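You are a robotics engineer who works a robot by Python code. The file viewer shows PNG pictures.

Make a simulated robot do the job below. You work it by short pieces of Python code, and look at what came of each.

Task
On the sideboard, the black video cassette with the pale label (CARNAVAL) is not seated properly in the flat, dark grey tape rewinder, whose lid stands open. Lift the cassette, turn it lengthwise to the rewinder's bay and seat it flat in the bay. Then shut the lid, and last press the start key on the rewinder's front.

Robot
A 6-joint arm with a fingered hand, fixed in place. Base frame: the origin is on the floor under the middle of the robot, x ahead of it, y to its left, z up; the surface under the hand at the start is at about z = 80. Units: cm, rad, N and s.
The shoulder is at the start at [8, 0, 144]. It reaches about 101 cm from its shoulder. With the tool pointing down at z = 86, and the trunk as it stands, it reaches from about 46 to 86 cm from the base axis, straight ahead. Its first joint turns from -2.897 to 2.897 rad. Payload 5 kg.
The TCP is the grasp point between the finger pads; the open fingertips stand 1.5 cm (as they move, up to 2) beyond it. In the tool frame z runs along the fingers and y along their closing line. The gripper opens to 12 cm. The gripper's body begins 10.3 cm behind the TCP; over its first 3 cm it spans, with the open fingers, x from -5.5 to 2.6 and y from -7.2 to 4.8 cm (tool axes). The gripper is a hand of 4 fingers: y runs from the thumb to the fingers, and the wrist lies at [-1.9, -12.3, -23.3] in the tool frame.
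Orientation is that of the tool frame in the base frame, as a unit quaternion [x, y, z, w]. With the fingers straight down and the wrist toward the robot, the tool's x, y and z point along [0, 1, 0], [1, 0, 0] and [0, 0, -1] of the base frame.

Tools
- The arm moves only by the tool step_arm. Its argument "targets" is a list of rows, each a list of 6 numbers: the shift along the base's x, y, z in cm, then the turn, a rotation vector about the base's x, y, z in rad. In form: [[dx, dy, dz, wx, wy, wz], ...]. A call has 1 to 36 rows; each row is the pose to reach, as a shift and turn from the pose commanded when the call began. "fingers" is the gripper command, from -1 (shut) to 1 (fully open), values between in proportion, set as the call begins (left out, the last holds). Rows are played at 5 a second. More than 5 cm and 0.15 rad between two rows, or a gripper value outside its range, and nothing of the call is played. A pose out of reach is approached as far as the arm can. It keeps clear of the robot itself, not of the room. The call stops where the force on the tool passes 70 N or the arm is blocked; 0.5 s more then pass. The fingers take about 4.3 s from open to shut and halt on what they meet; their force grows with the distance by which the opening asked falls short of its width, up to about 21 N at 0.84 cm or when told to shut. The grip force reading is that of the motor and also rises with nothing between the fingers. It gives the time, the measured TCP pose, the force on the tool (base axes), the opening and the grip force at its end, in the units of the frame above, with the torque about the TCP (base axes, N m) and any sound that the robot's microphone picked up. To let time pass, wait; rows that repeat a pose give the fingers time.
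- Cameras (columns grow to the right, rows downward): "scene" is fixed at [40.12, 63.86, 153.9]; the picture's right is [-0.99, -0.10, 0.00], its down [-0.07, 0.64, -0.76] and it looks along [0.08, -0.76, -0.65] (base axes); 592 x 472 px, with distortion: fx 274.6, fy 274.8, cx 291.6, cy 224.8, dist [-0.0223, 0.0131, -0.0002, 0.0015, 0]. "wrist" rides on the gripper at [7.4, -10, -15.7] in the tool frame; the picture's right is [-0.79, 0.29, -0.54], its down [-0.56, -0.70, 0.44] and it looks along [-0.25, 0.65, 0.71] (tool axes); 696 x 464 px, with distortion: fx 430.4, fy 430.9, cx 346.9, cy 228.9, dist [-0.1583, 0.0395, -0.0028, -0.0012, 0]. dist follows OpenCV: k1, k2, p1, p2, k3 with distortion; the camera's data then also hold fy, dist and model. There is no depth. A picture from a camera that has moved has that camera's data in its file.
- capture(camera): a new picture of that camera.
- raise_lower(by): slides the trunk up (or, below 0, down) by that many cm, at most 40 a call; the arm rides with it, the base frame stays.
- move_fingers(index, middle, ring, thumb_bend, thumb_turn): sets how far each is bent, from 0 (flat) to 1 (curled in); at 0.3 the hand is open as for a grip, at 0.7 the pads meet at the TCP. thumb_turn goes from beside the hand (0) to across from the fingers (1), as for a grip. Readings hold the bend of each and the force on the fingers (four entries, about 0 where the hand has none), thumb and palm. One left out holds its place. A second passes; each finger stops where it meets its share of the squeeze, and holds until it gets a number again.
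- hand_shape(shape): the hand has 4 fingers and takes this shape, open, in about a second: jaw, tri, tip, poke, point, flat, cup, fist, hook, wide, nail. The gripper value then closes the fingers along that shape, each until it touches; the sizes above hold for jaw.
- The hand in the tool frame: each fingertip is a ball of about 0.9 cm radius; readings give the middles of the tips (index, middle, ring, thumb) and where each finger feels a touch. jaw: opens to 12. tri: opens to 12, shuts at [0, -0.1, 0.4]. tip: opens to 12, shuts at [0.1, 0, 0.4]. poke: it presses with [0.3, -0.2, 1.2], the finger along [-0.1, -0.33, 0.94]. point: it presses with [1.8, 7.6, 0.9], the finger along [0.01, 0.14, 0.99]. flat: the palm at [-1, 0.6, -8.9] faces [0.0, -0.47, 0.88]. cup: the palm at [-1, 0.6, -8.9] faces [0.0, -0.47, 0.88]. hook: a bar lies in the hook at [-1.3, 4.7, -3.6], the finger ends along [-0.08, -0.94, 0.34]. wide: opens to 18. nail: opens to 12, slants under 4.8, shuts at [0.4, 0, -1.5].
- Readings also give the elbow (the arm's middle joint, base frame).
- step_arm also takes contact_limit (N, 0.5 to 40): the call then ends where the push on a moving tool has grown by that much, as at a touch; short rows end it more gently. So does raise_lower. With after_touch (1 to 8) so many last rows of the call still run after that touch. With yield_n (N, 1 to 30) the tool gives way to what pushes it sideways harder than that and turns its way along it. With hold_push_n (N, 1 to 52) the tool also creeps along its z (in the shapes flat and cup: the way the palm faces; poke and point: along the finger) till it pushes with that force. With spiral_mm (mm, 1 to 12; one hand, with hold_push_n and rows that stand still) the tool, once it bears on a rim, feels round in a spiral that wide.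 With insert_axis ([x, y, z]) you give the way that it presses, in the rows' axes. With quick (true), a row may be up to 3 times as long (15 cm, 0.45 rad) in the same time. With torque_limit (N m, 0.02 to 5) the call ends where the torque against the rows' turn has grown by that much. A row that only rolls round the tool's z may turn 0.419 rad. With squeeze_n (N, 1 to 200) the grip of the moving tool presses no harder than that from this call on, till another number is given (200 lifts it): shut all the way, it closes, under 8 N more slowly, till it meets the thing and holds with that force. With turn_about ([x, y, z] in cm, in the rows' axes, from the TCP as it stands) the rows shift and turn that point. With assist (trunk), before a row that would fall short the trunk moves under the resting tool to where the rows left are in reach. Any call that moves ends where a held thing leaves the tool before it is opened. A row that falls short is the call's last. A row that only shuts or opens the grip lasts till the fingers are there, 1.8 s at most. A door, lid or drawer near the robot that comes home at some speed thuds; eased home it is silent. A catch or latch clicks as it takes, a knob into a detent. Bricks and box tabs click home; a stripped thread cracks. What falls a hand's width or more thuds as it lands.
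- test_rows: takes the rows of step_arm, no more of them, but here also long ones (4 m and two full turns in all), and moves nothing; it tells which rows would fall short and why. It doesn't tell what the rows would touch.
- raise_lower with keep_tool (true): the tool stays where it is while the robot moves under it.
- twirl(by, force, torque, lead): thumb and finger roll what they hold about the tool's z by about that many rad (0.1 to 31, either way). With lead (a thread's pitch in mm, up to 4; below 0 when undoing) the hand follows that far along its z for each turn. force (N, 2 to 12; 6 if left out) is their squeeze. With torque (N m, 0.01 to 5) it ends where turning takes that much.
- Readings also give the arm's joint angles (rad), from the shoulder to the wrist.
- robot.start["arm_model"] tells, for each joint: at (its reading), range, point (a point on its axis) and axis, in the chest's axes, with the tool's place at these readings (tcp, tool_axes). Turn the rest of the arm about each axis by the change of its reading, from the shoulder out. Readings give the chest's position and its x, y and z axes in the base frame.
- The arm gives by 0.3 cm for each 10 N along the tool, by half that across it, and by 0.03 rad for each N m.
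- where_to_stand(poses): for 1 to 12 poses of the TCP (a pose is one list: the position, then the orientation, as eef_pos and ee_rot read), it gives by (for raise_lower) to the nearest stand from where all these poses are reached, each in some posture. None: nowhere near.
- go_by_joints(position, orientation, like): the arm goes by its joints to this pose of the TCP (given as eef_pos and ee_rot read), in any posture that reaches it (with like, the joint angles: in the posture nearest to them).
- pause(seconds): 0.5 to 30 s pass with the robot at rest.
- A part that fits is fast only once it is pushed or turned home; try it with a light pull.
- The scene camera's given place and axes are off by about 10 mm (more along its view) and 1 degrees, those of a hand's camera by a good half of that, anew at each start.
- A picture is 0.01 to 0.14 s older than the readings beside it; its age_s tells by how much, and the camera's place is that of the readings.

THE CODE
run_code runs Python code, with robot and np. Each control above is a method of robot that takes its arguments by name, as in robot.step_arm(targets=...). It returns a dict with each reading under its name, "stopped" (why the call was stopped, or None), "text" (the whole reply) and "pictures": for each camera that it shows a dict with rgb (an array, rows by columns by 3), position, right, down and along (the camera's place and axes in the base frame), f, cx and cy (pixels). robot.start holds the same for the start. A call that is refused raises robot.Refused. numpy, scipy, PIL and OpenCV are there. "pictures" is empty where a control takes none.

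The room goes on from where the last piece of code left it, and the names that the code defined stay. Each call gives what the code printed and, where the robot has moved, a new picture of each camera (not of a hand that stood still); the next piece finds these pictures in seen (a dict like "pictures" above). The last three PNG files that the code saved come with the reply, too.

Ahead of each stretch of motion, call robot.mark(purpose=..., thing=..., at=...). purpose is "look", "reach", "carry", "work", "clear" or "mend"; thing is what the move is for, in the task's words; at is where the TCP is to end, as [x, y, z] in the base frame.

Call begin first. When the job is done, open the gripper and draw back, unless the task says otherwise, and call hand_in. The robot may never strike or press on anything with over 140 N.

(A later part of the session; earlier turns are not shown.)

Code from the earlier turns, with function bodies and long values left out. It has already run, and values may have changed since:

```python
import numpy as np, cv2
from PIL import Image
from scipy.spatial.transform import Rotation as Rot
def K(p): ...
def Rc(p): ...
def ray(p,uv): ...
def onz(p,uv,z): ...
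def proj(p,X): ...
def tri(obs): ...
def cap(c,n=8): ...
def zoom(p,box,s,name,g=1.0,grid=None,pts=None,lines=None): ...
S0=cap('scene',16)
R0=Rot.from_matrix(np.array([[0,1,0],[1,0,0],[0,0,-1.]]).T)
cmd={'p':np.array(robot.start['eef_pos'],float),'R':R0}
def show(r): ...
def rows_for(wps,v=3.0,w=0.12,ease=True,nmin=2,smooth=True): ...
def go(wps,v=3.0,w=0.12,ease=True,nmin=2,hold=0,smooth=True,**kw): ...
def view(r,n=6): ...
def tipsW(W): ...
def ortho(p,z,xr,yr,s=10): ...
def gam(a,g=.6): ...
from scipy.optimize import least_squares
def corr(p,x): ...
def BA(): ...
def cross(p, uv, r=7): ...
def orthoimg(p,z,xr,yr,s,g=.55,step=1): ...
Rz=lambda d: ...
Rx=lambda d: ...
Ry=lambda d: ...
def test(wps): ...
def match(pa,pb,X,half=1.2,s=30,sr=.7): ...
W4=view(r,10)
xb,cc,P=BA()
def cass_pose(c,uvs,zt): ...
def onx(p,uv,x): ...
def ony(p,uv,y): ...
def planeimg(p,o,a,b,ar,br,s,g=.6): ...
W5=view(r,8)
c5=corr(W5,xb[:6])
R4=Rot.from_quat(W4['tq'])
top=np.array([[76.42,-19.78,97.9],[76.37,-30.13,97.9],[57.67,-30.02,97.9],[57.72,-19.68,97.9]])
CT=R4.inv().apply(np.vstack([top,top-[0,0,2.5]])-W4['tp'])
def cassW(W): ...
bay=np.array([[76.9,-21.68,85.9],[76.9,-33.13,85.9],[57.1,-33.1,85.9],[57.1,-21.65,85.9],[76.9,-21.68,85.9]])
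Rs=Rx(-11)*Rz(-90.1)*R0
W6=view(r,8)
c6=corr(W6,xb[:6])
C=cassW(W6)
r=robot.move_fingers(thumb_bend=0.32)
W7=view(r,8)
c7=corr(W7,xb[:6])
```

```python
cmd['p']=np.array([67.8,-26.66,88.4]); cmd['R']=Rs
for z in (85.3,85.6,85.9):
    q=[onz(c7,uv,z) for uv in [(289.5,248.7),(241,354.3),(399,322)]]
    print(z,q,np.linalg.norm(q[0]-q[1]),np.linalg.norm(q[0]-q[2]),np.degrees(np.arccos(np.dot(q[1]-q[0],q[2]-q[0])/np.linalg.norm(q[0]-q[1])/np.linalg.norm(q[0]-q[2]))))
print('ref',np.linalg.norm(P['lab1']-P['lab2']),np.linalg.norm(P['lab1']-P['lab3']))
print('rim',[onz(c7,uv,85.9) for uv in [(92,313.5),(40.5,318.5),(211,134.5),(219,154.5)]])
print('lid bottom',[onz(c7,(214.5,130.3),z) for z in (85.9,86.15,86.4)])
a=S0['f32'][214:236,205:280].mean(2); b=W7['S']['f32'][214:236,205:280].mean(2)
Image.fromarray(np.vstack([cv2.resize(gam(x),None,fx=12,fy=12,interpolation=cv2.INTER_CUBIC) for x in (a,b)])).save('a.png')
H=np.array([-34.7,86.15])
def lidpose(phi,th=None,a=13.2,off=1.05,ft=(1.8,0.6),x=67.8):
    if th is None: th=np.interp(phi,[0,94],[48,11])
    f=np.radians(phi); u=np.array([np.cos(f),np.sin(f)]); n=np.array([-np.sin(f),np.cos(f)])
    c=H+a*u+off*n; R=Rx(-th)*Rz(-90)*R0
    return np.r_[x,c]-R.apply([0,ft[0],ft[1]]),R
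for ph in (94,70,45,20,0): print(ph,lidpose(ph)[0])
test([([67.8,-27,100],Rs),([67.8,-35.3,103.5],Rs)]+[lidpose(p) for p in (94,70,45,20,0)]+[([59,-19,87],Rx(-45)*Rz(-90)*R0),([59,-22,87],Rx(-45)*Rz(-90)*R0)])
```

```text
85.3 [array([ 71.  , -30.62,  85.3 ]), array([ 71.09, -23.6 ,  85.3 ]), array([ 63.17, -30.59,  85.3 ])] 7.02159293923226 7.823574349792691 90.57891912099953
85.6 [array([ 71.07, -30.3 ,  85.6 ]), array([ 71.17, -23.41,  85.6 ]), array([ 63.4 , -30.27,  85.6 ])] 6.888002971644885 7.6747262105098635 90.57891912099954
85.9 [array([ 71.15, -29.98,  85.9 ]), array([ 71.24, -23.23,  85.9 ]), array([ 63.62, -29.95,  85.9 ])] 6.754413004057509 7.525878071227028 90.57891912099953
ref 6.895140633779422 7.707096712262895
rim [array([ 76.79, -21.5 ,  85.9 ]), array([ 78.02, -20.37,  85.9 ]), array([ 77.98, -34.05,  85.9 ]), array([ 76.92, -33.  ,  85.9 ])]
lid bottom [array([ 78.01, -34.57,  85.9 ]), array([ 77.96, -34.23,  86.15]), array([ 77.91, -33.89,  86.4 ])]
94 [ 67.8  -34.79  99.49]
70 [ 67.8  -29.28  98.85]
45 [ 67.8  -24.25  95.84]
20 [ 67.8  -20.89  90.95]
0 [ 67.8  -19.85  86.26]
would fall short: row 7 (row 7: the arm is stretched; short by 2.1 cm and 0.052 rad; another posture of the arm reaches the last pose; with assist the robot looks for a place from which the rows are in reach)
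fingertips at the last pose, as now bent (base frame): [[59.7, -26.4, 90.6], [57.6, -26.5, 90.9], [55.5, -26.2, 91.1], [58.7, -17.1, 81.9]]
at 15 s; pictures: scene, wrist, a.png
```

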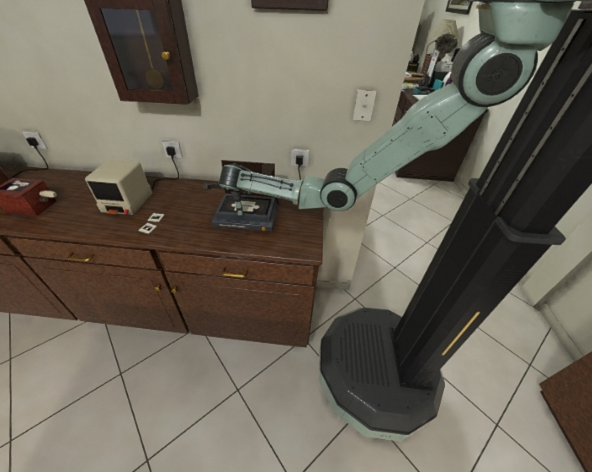

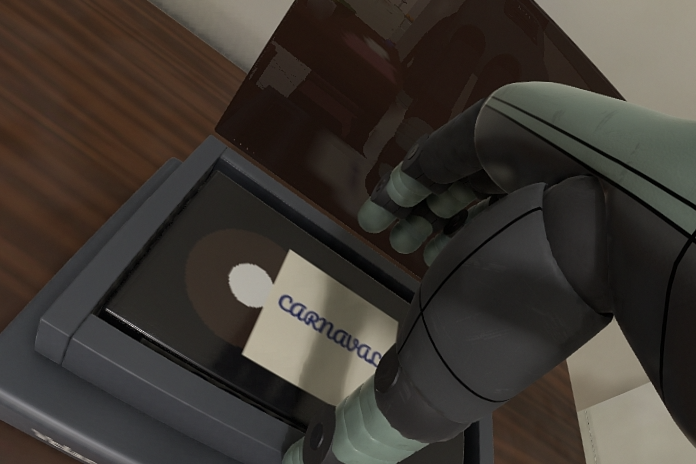

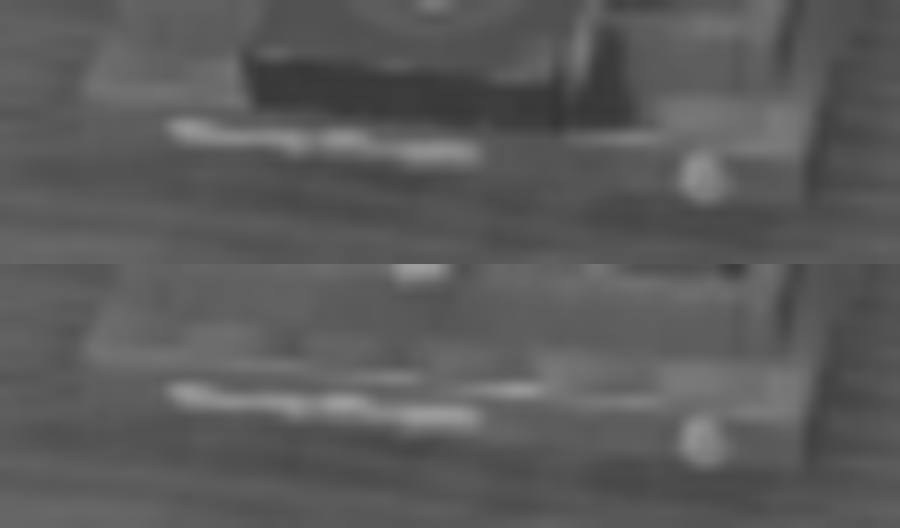

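```python
AM=robot.start['arm_model']
def fk(q,chest):
    R=Rot.identity(); t=np.zeros(3); pts=[]
    for i in range(7):
        p=np.array(AM['point'][i]); a=np.array(AM['axis'][i]); pts.append(R.apply(p)+t+chest)
        Ri=Rot.from_rotvec(a*(q[i]-AM['at'][i])); t=R.apply(p-Ri.apply(p))+t; R=R*Ri
    return R.apply(AM['tcp'])+t+chest,R*Rot.from_matrix(np.array(AM['tool_axes']).T),pts
def ik(p,R,q0,chest):
    def f(q):
        a,b,_=fk(q,chest); return np.r_[a-p,30*(b*R.inv()).as_rotvec(),q[2]]
    s=least_squares(f,q0); return s.x,s.cost
ch=np.array(r['chest position']); q=np.array(r['joint angles']); print(ch,fk(q,ch)[0])
def lidpose(phi,th=None,a=13.2,off=1.05,ft=(1.8,0.6),x=62.0):
    if th is None: th=np.interp(phi,[0,94],[45,11])
    f=np.radians(phi); u=np.array([np.cos(f),np.sin(f)]); n=np.array([-np.sin(f),np.cos(f)])
    c=H+a*u+off*n; R=Rx(-th)*Rz(-90)*R0
    return np.r_[x,c]-R.apply([0,ft[0],ft[1]]),R
L=[([65,-27,100],Rs),([62,-35.3,103.5],Rs)]+[lidpose(p) for p in (94,70,45,20,0,-3)]+[([59,-18,87],Rx(-40)*Rz(-90)*R0),([59,-22,86.5],Rx(-40)*Rz(-90)*R0)]
for p,R in L:
    q,c=ik(np.array(p,float),R,q,ch); print(np.round(p,1),q,round(c,3),fk(q,ch)[2][3],fk(q,ch)[2][5])
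test(L)
```

```text
[  0.09   0.04 143.99] [ 67.81 -26.67  88.21]
[ 65 -27 100] [ 0.19  0.51  0.    1.47 -0.83 -1.71  1.14] 0.0 [ 30.99  -4.34 110.41] [ 63.08 -10.48 120.53]
[ 62.  -35.3 103.5] [ 0.35  0.53 -0.    1.56 -0.78 -1.68  0.97] 0.0 [ 30.45  -8.05 110.73] [ 60.08 -18.78 124.03]
[ 62.  -34.8  99.5] [ 0.34  0.49 -0.    1.5  -0.78 -1.62  1.04] 0.0 [ 29.26  -7.42 109.82] [ 60.06 -18.27 120.02]
[ 62.  -29.3  98.9] [ 0.19  0.41 -0.    1.52 -0.96 -1.62  1.17] 0.0 [ 27.5   -3.65 108.2 ] [ 60.06  -9.85 116.68]
[ 62.  -24.2  95.9] [ 0.04  0.36 -0.    1.42 -1.15 -1.62  1.36] 0.0 [ 26.03  -0.75 107.26] [ 60.06  -2.26 110.42]
[ 62.  -20.9  91. ] [-0.06  0.37 -0.    1.15 -1.3  -1.62  1.63] 0.0 [ 26.36   1.13 107.43] [ 60.06   3.12 101.92]
[ 62.  -19.8  86.4] [-0.1   0.46  0.    0.77 -1.4  -1.62  1.93] 0.0 [ 29.53   2.24 109.25] [60.06  5.37 94.14]
[ 62.  -19.8  85.7] [-0.1   0.48 -0.    0.72 -1.4  -1.61  1.96] 0.0 [ 30.06   2.31 109.58] [60.06  5.4  93.45]
[ 59 -18  87] [-0.13  0.32  0.    1.08 -1.32 -1.66  1.77] 0.0 [ 24.52   2.18 106.61] [57.06  6.39 96.96]
[ 59.  -22.   86.5] [-0.05  0.32 -0.    1.07 -1.34 -1.58  1.76] 0.0 [ 24.4    0.83 106.51] [57.06  2.39 96.46]
every row is in reach
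fingertips at the last pose, as now bent (base frame): [[59.7, -26.7, 89.7], [57.6, -26.8, 90.0], [55.5, -26.5, 90.3], [58.7, -16.7, 81.8]]
at 15 s; pictures: scene, wrist
```

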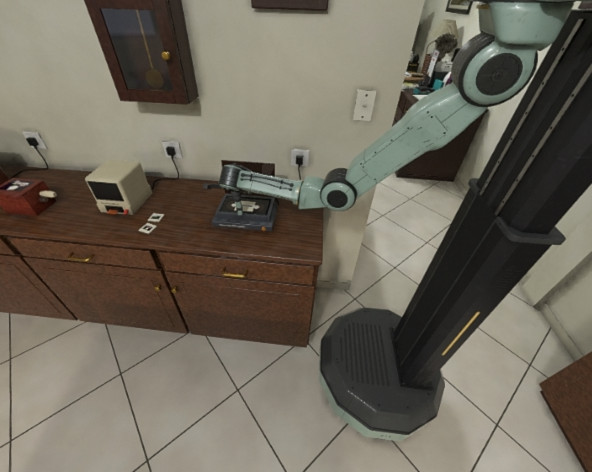

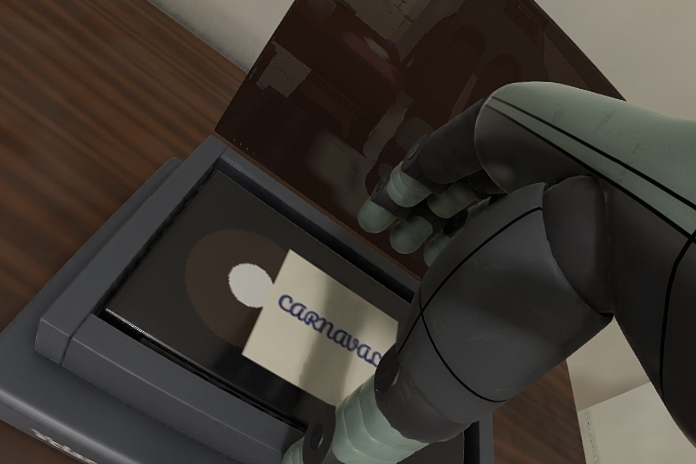

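```python
Rl=Rx(-11)*Rz(-90)*R0
robot.mark(purpose='reach',thing="tape rewinder's lid",at=[62,-35.4,99.6])
r=go([([67.3,-25.9,91.5],Rl),([64.8,-27,99.5],Rl),([63,-30.8,103.7],Rl),([62,-35.4,103.8],Rl),([62,-35.4,99.6],Rl)],v=2.0,fingers=-0.68)
show(r); W8=view(r,6); print(tipsW(W8))
zoom(W8['S'],(200,130,300,240),9,'b.png',0.55,10,pts=proj(cc['S'],tipsW(W8)))
zoom(W8,(0,0,696,464),2,'a.png',0.6,40)
```

```text
stopped None
time_s 18.6
eef_pos [62.18, -35.43, 99.7]
ee_rot [0.995, 0.0, -0.001, 0.095]
force [0.5, -0.3, -0.1]
ft_torque [0.02, 0.03, 0.01]
finger_gap 2.02
gripper_force 0.0
bend [0.64, 0.64, 0.64, 0.63, 1.0]
finger forces [0.0, 0.0, 0.0, 0.0, 0.1, 0.1]
fingertips [[0.77, 1.85, 0.51], [-1.41, 1.85, 0.39], [-3.52, 1.95, -0.04], [-0.02, -1.98, 0.36]]
joint angles [0.349, 0.497, 0.0, 1.485, -0.775, -1.609, 1.04]
elbow [29.23, -7.72, 110.23]
joints allow a turn about the tool's z of [1.396, -3.316]
[[ 62.95 -37.34  99.55]
 [ 60.77 -37.32  99.67]
 [ 58.66 -37.34 100.12]
 [ 62.16 -33.55  98.97]]
at 19 s; pictures: scene, wrist, b.png, a.png
```

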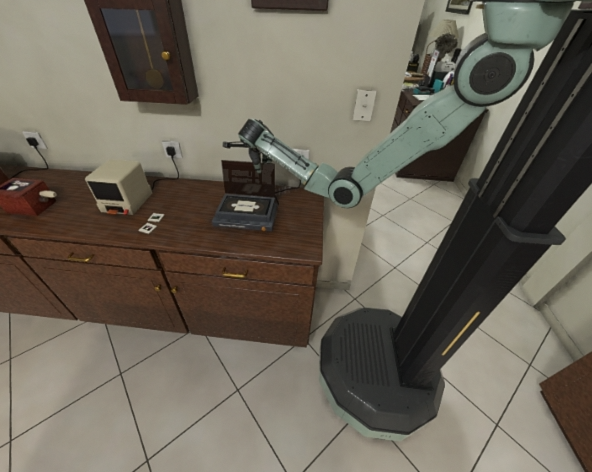

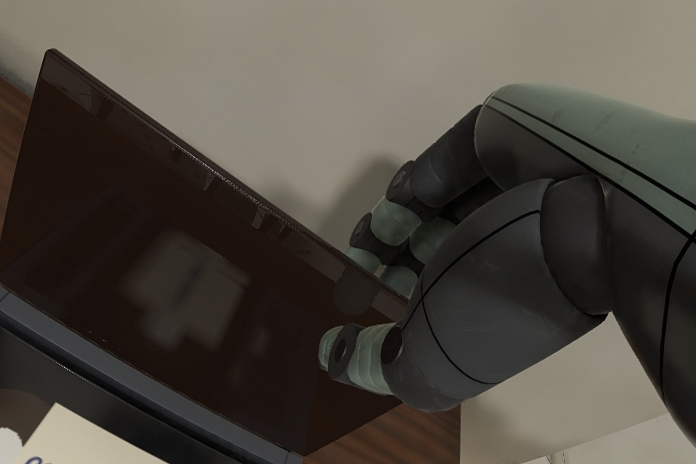

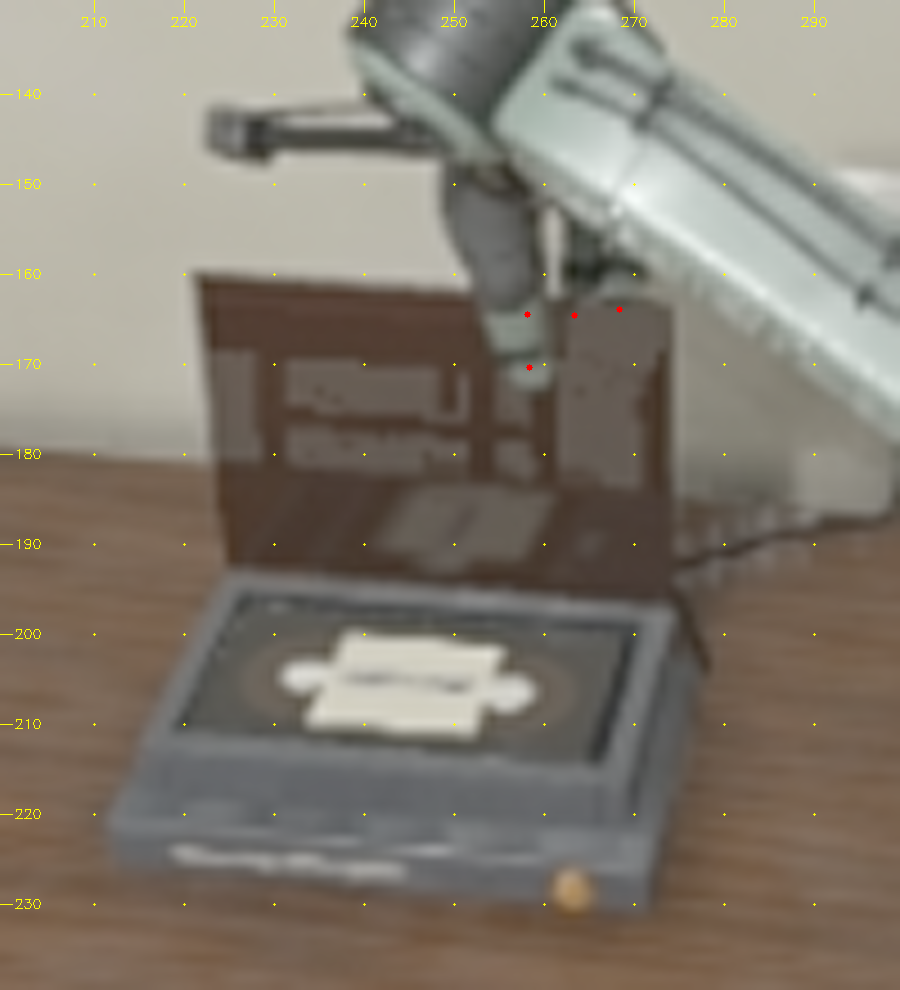

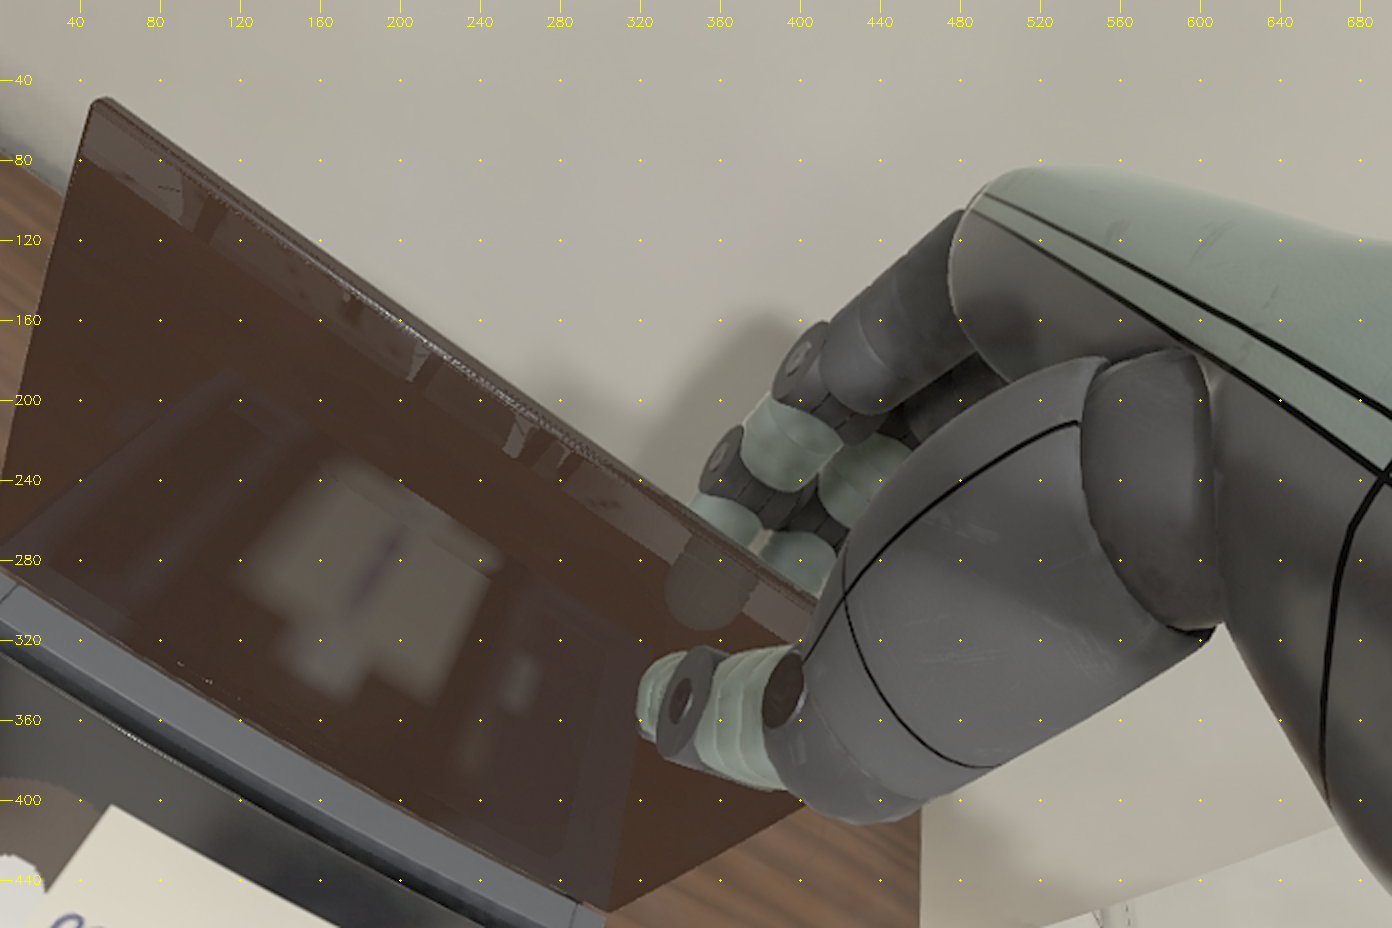

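```python
FT=(1.85,0.5)
robot.mark(purpose='work',thing="tape rewinder's lid",at=lidpose(0,a=13.0,ft=FT)[0].round(1).tolist())
r=go([lidpose(p,a=13.0,ft=FT) for p in (93,85,77,69,61,53,45,37,30,24)],v=1.3,w=0.06)
show(r); W9=view(r,6); print(tipsW(W9))
def lidlines(phi):
    f=np.radians(phi); e=H+15.3*np.array([np.cos(f),np.sin(f)])+.2*np.array([-np.sin(f),np.cos(f)]); h=H+.2*np.array([-np.sin(f),np.cos(f)])
    return [[78.05,*h],[78.05,*e],[55.9,*e],[55.9,*h],[78.05,*h]]
zoom(corr(W9['S'],xb[6:12]),(200,130,300,240),9,'b.png',0.55,10,pts=proj(cc['S'],tipsW(W9)))
zoom(corr(W9,xb[:6]),(0,0,696,464),2,'a.png',0.6,40,lines=[(lidlines(24),(0,255,0)),(lidlines(19),(255,0,0))])
```

```text
stopped None
time_s 21.9
eef_pos [61.86, -21.38, 91.77]
ee_rot [0.949, -0.001, 0.001, 0.314]
force [-0.7, 0.6, 0.9]
ft_torque [0.01, 0.0, 0.02]
finger_gap 2.04
gripper_force 0.0
bend [0.63, 0.63, 0.63, 0.63, 1.0]
finger forces [0.1, 0.0, 0.0, 0.0, 0.0, 0.0]
fingertips [[0.77, 1.85, 0.51], [-1.41, 1.85, 0.39], [-3.57, 1.91, 0.03], [-0.02, -1.98, 0.36]]
joint angles [-0.045, 0.365, 0.0, 1.196, -1.283, -1.613, 1.595]
elbow [25.89, 0.64, 107.01]
joints allow a turn about the tool's z of [1.222, -4.712]
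[[ 62.63 -23.17  92.47]
 [ 60.45 -23.1   92.56]
 [ 58.29 -22.93  92.88]
 [ 61.85 -20.01  90.3 ]]
at 22 s; pictures: scene, wrist, b.png, a.png
```

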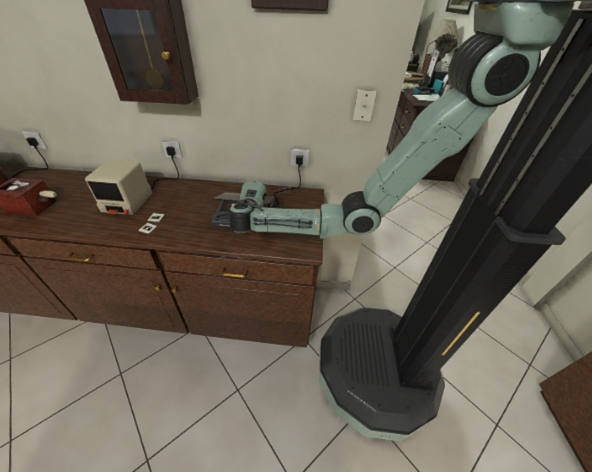

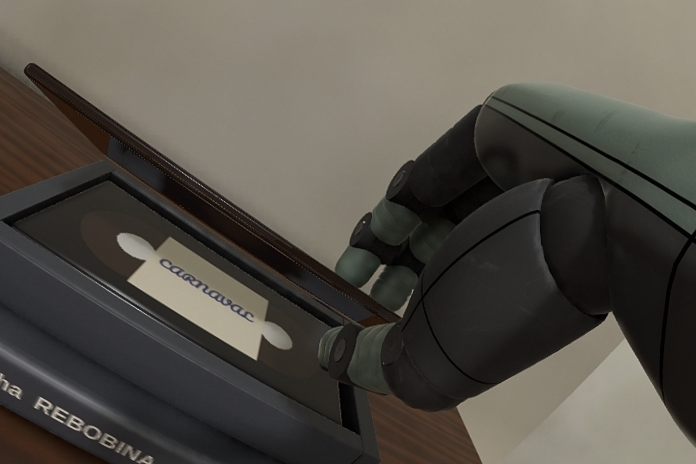

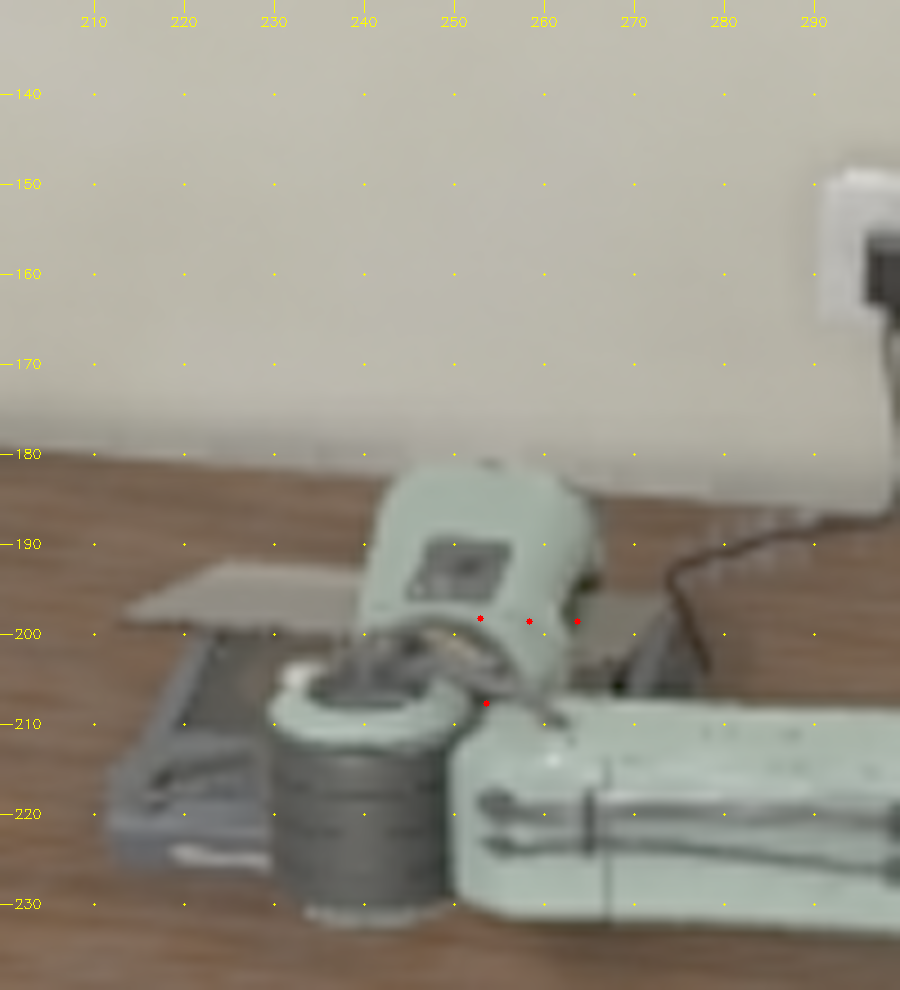

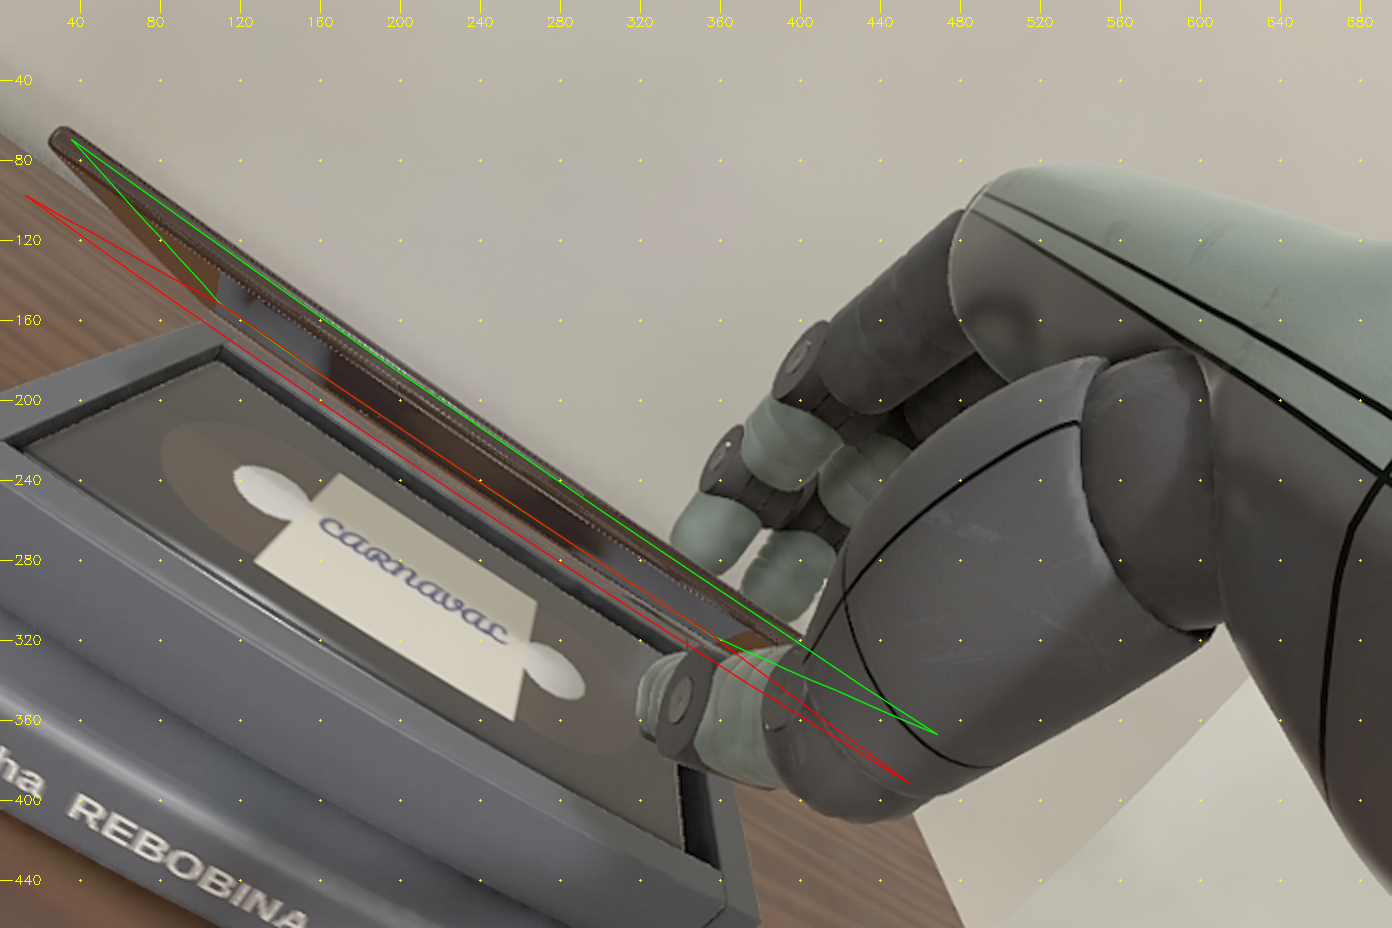

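```python
r=go([lidpose(p,a=13.1,ft=FT) for p in (18,12,6,0,-2)],v=0.48,w=0.03,ease=False,contact_limit=5)
print(r['text']); W10=view(r,6); print(tipsW(W10))
zoom(corr(W10['S'],xb[6:12]),(200,160,300,250),9,'b.png',0.55,10,pts=proj(cc['S'],tipsW(W10)))
zoom(corr(W10,xb[:6]),(0,0,696,464),2,'a.png',0.6,40)
```

```text
!! time_s: 25.2
eef_pos: [62.17, -19.89, 86.47]
ee_rot: [0.923, -0.002, -0.001, 0.385]
force: [0.9, 0.3, 3.1]
ft_torque: [-0.04, 0.04, 0.01]
finger_gap: 1.94
gripper_force: 0.0
shape: jaw
bend: [0.64, 0.63, 0.63, 0.63, 1.0]
finger forces: [0.0, 2.8, 0.0, 0.0, 0.0, 0.0]
fingertips: [[0.77, 1.85, 0.51], [-1.42, 1.87, 0.49], [-3.57, 1.91, 0.03], [-0.02, -1.98, 0.36]]
touch: [-, [-1.88, 1.55, 1.48], -, -]
joint angles: [-0.101, 0.478, 0.0, 0.733, -1.408, -1.62, 1.943]
elbow: [30.1, 2.33, 109.55]
joints allow a turn about the tool's z of: [0.175, -4.014]
trunk travel left (down, up): [-72.0, 12.0]
che
time_s: 25.2
eef_pos: [62.17, -19.89, 86.47]
ee_rot: [0.923, -0.002, -0.001, 0.385]
force: [0.9, 0.3, 3.1]
ft_torque: [-0.04, 0.04, 0.01]
finger_gap: 1.94
gripper_force: 0.0
shape: jaw
bend: [0.64, 0.63, 0.63, 0.63, 1.0]
finger forces: [0.0, 2.8, 0.0, 0.0, 0.0, 0.0]
fingertips: [[0.77, 1.85, 0.51], [-1.42, 1.87, 0.49], [-3.57, 1.91, 0.03], [-0.02, -1.98, 0.36]]
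touch: [-, [-1.88, 1.55, 1.48], -, -]
joint angles: [-0.101, 0.478, 0.0, 0.733, -1.408, -1.62, 1.943]
elbow: [30.1, 2.33, 109.55]
joints allow a turn about the tool's z of: [0.175, -4.014]
trunk travel left (down, up): [-72.0, 12.0]
chest position: [0.04, 0.08, 143.99]
chest axes: [[1.0, 0.0, 0.0003], [0.0, 1.0, -0.0002], [-0.0003, 0.0002, 1.0]]
heard: thud
stopped in row 13: the force on the tool changed by as much as was asked; the commanded pose now lies on the row's line, as far along as the tool got
[[ 62.93 -21.56  87.43]
 [ 60.74 -21.55  87.45]
 [ 58.59 -21.24  87.81]
 [ 62.15 -18.75  84.81]]
at 25 s; pictures: scene, wrist, b.png, a.png
```

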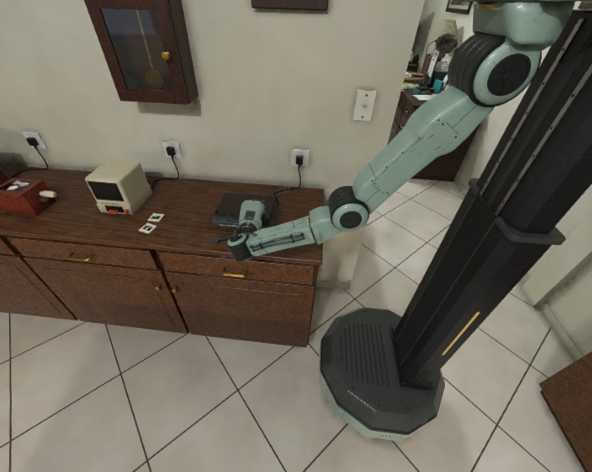

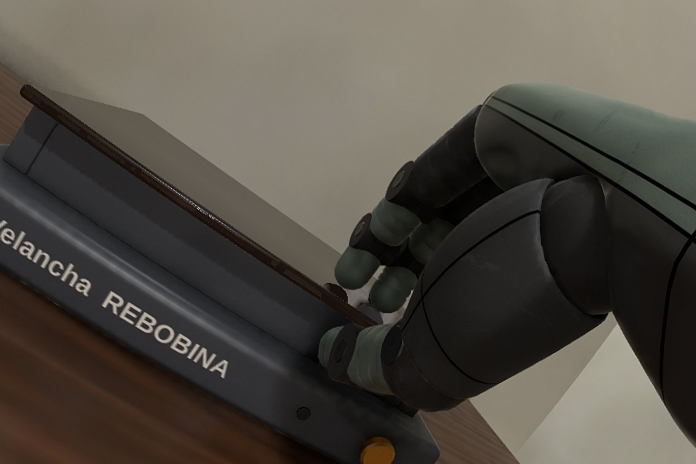

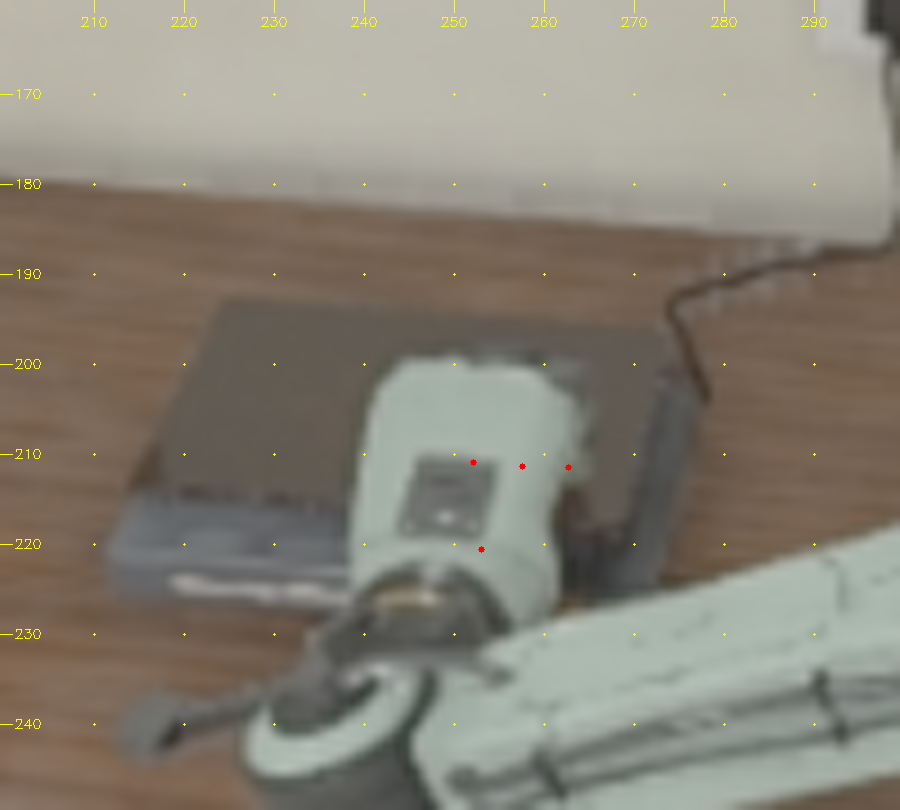

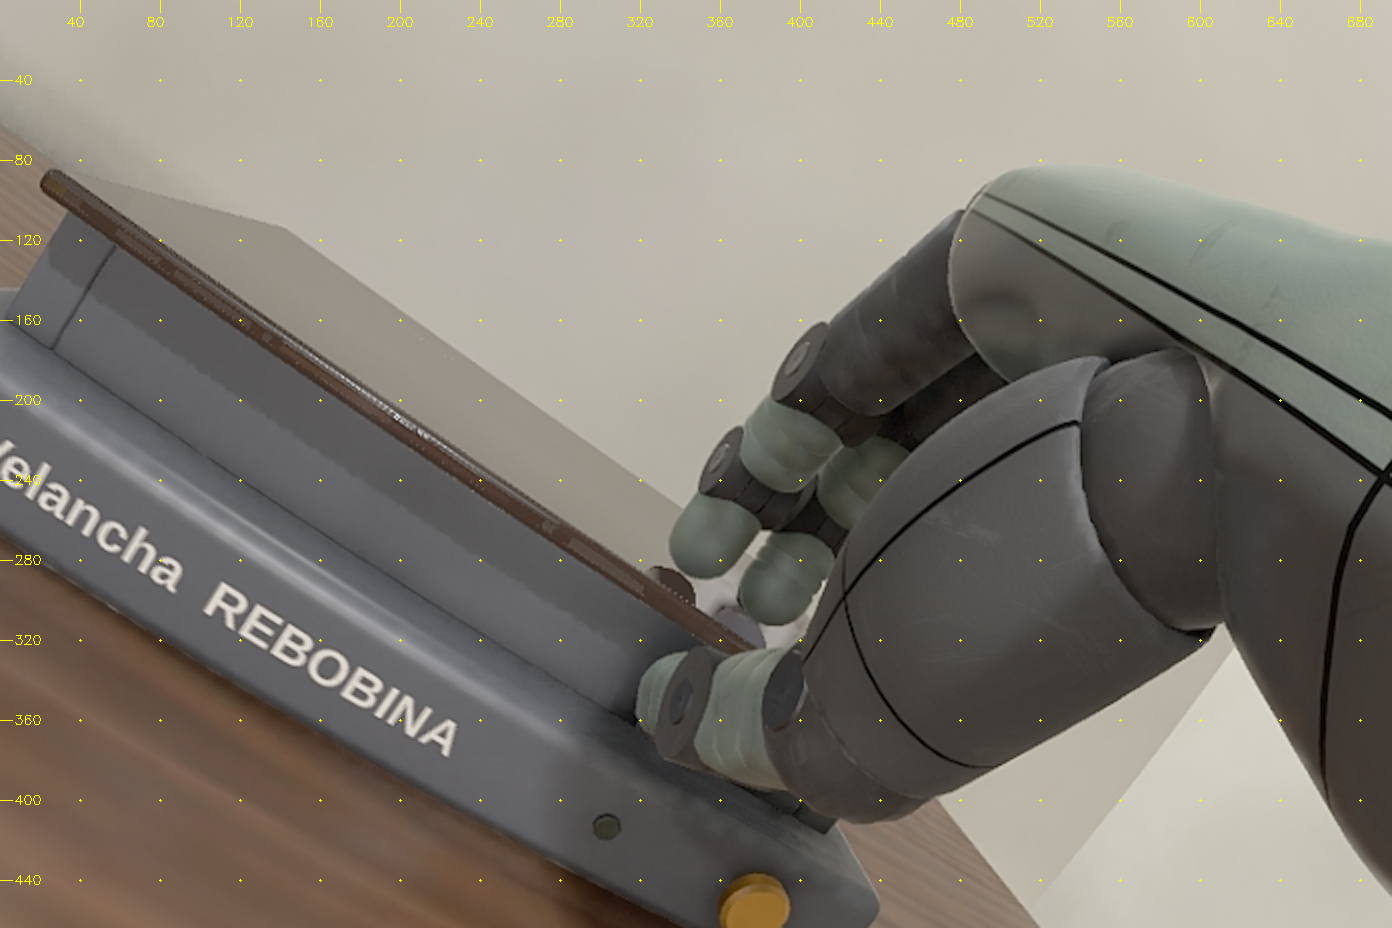

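```python
c10=corr(W10,xb[:6])
zoom(W10,(280,380,460,464),7,'a.png',0.6,10)
zoom(W10,(0,70,160,190),7,'b.png',0.6,10)
print('lid front corner',onx(c10,(27,84.5),78.05),'rear',onx(c10,(143,113.7),78.05))
print(tri([(c10,(27,84.5)),(cc['S'],(213.7,212.3))]))
print('seam foot',onx(c10,(25.5,173.5),76.9))
print('key',tri([(c10,(377.3,454)),(cc['S'],(263.1,228.8))]))
print('lamp',tri([(c10,(303.3,413.5)),(cc['2'],(155,386.5)),(cc['1'],(155,424.5))]))
print('key face in W2',[onz(cc['2'],uv,z) for uv,z in (((110,441),81.6),((101,453),82.3))])
print('slides z',P['s1'][2], 'cam',c10['position'])
Image.fromarray(np.vstack([planeimg(c10,[0,yy,0],[-1,0,0],[0,0,-1],(-66,-53),(-84.5,-79),70) for yy in (-17.7,-18.4)])).save('c.png')
```

```text
lid front corner [ 78.05 -19.26  86.45] rear [ 78.05 -35.2   86.53]
(array([ 78.37, -20.03,  86.31]), [array([1.5, 0.8]), array([-0.1,  0.1])])
seam foot [ 76.9  -20.6   83.12]
key (array([ 58.05, -17.7 ,  81.82]), [array([ 0. , -0.7]), array([0. , 0.1])])
lamp (array([ 61.98, -18.23,  81.67]), [array([-1.3, -1.7]), array([-0.7,  0.7]), array([-0.6,  0.1])])
key face in W2 [array([ 58.67, -17.68,  81.6 ]), array([ 57.97, -17.55,  82.3 ])]
slides z 80.4332806187504 cam [69.44 -2.19 89.78]
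at 25 s; pictures: a.png, b.png, c.png
```

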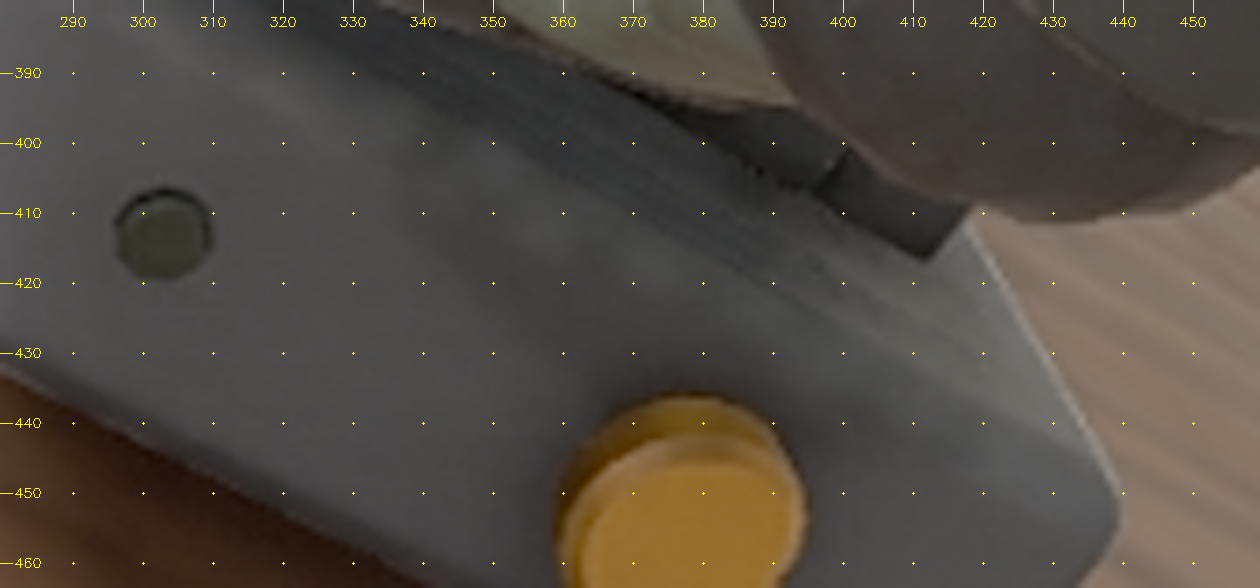

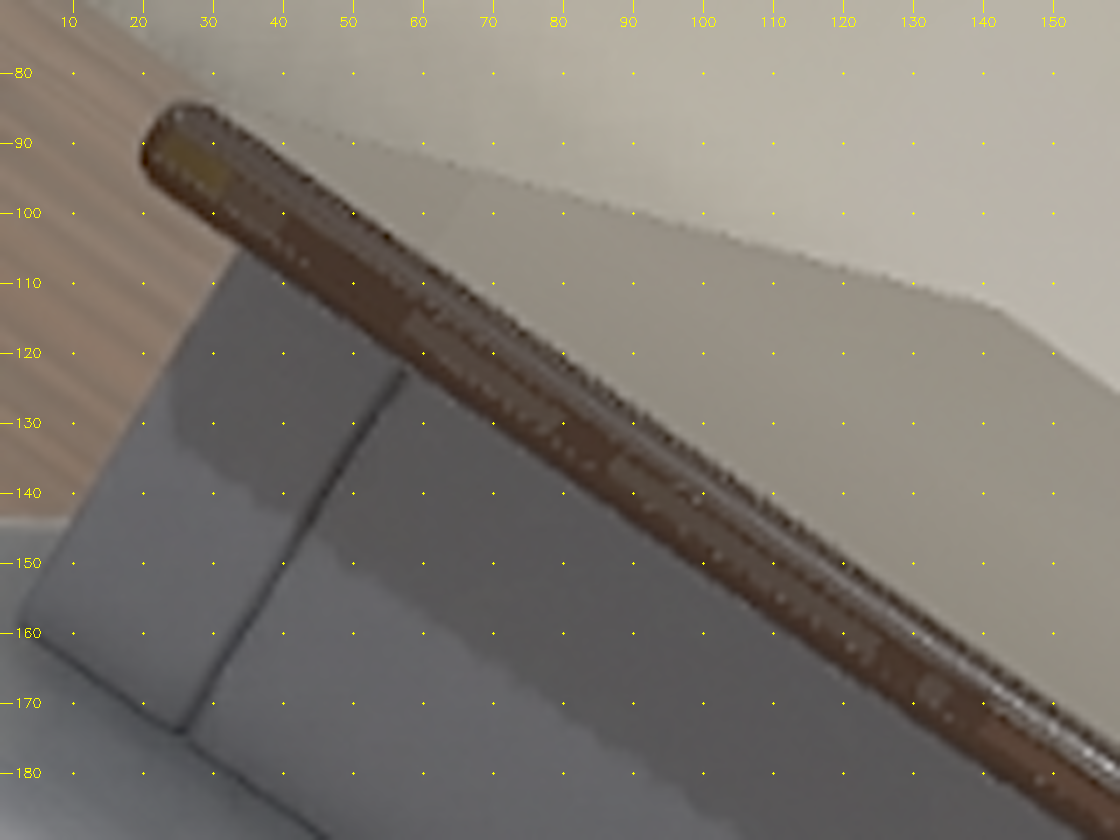

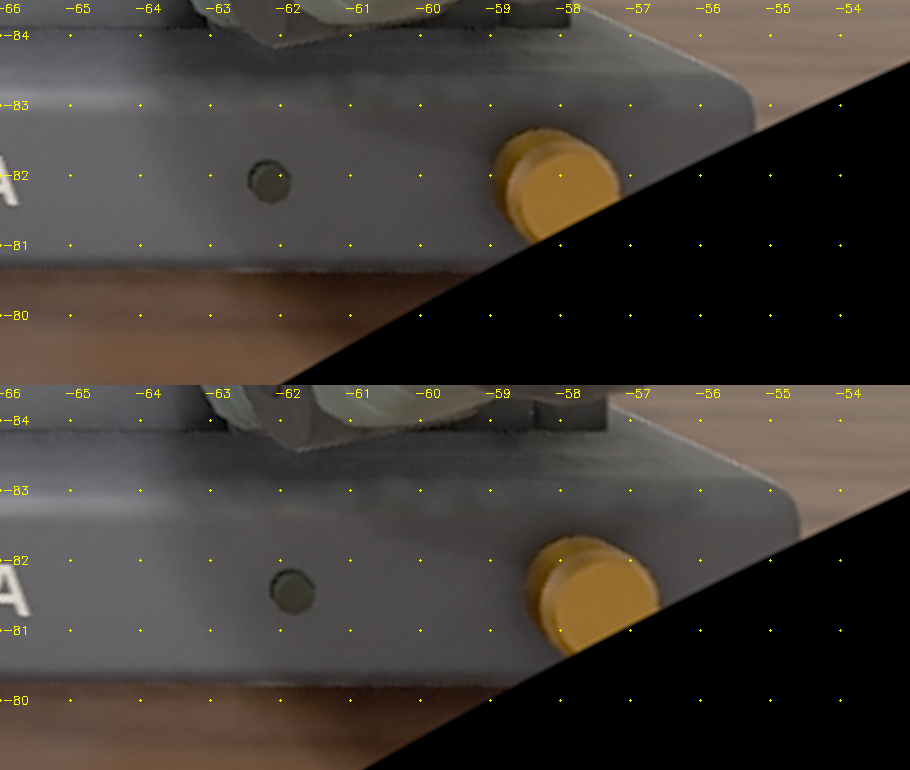

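```python
Rk=Rx(-45)*Rz(-90)*R0
cmd['p']=np.array([62.0,-19.87,86.35]); cmd['R']=Rk
robot.mark(purpose='reach',thing="start key on the rewinder's front",at=[58,-19,86.0])
r=go([([61.5,-18.4,86.85],Rk),([59.5,-18.2,86.7],Rk),([58,-19.0,86.05],Rk)],v=0.6,fingers=0.5)
show(r); W11=view(r,6); print(tipsW(W11))
c11=corr(W11,xb[:6])
zoom(c11,(0,0,696,464),2,'a.png',0.6,40,pts=proj(c11,np.vstack([tipsW(W11),[57.95,-17.75,81.7],[61.98,-18.23,81.67]])))
```

```text
stopped None
time_s 27.6
eef_pos [58.04, -19.17, 85.99]
ee_rot [0.925, 0.0, 0.0, 0.381]
force [0.0, 0.2, -0.6]
ft_torque [0.02, -0.02, 0.0]
finger_gap 9.05
gripper_force 0.0
bend [0.4, 0.4, 0.4, 0.39, 0.99]
finger forces [0.0, 0.0, 0.1, 0.0, 0.0, 0.0]
fingertips [[0.79, 5.35, 0.49], [-1.4, 5.41, 0.49], [-3.69, 5.35, 0.08], [-0.04, -5.6, 0.35]]
joint angles [-0.124, 0.326, 0.0, 0.974, -1.398, -1.653, 1.857]
elbow [24.69, 2.08, 106.5]
joints allow a turn about the tool's z of [0.698, -4.538]
[[ 58.83 -23.31  89.41]
 [ 56.64 -23.36  89.45]
 [ 54.35 -23.02  89.7 ]
 [ 58.   -15.44  81.8 ]]
at 28 s; pictures: scene, wrist, a.png
```

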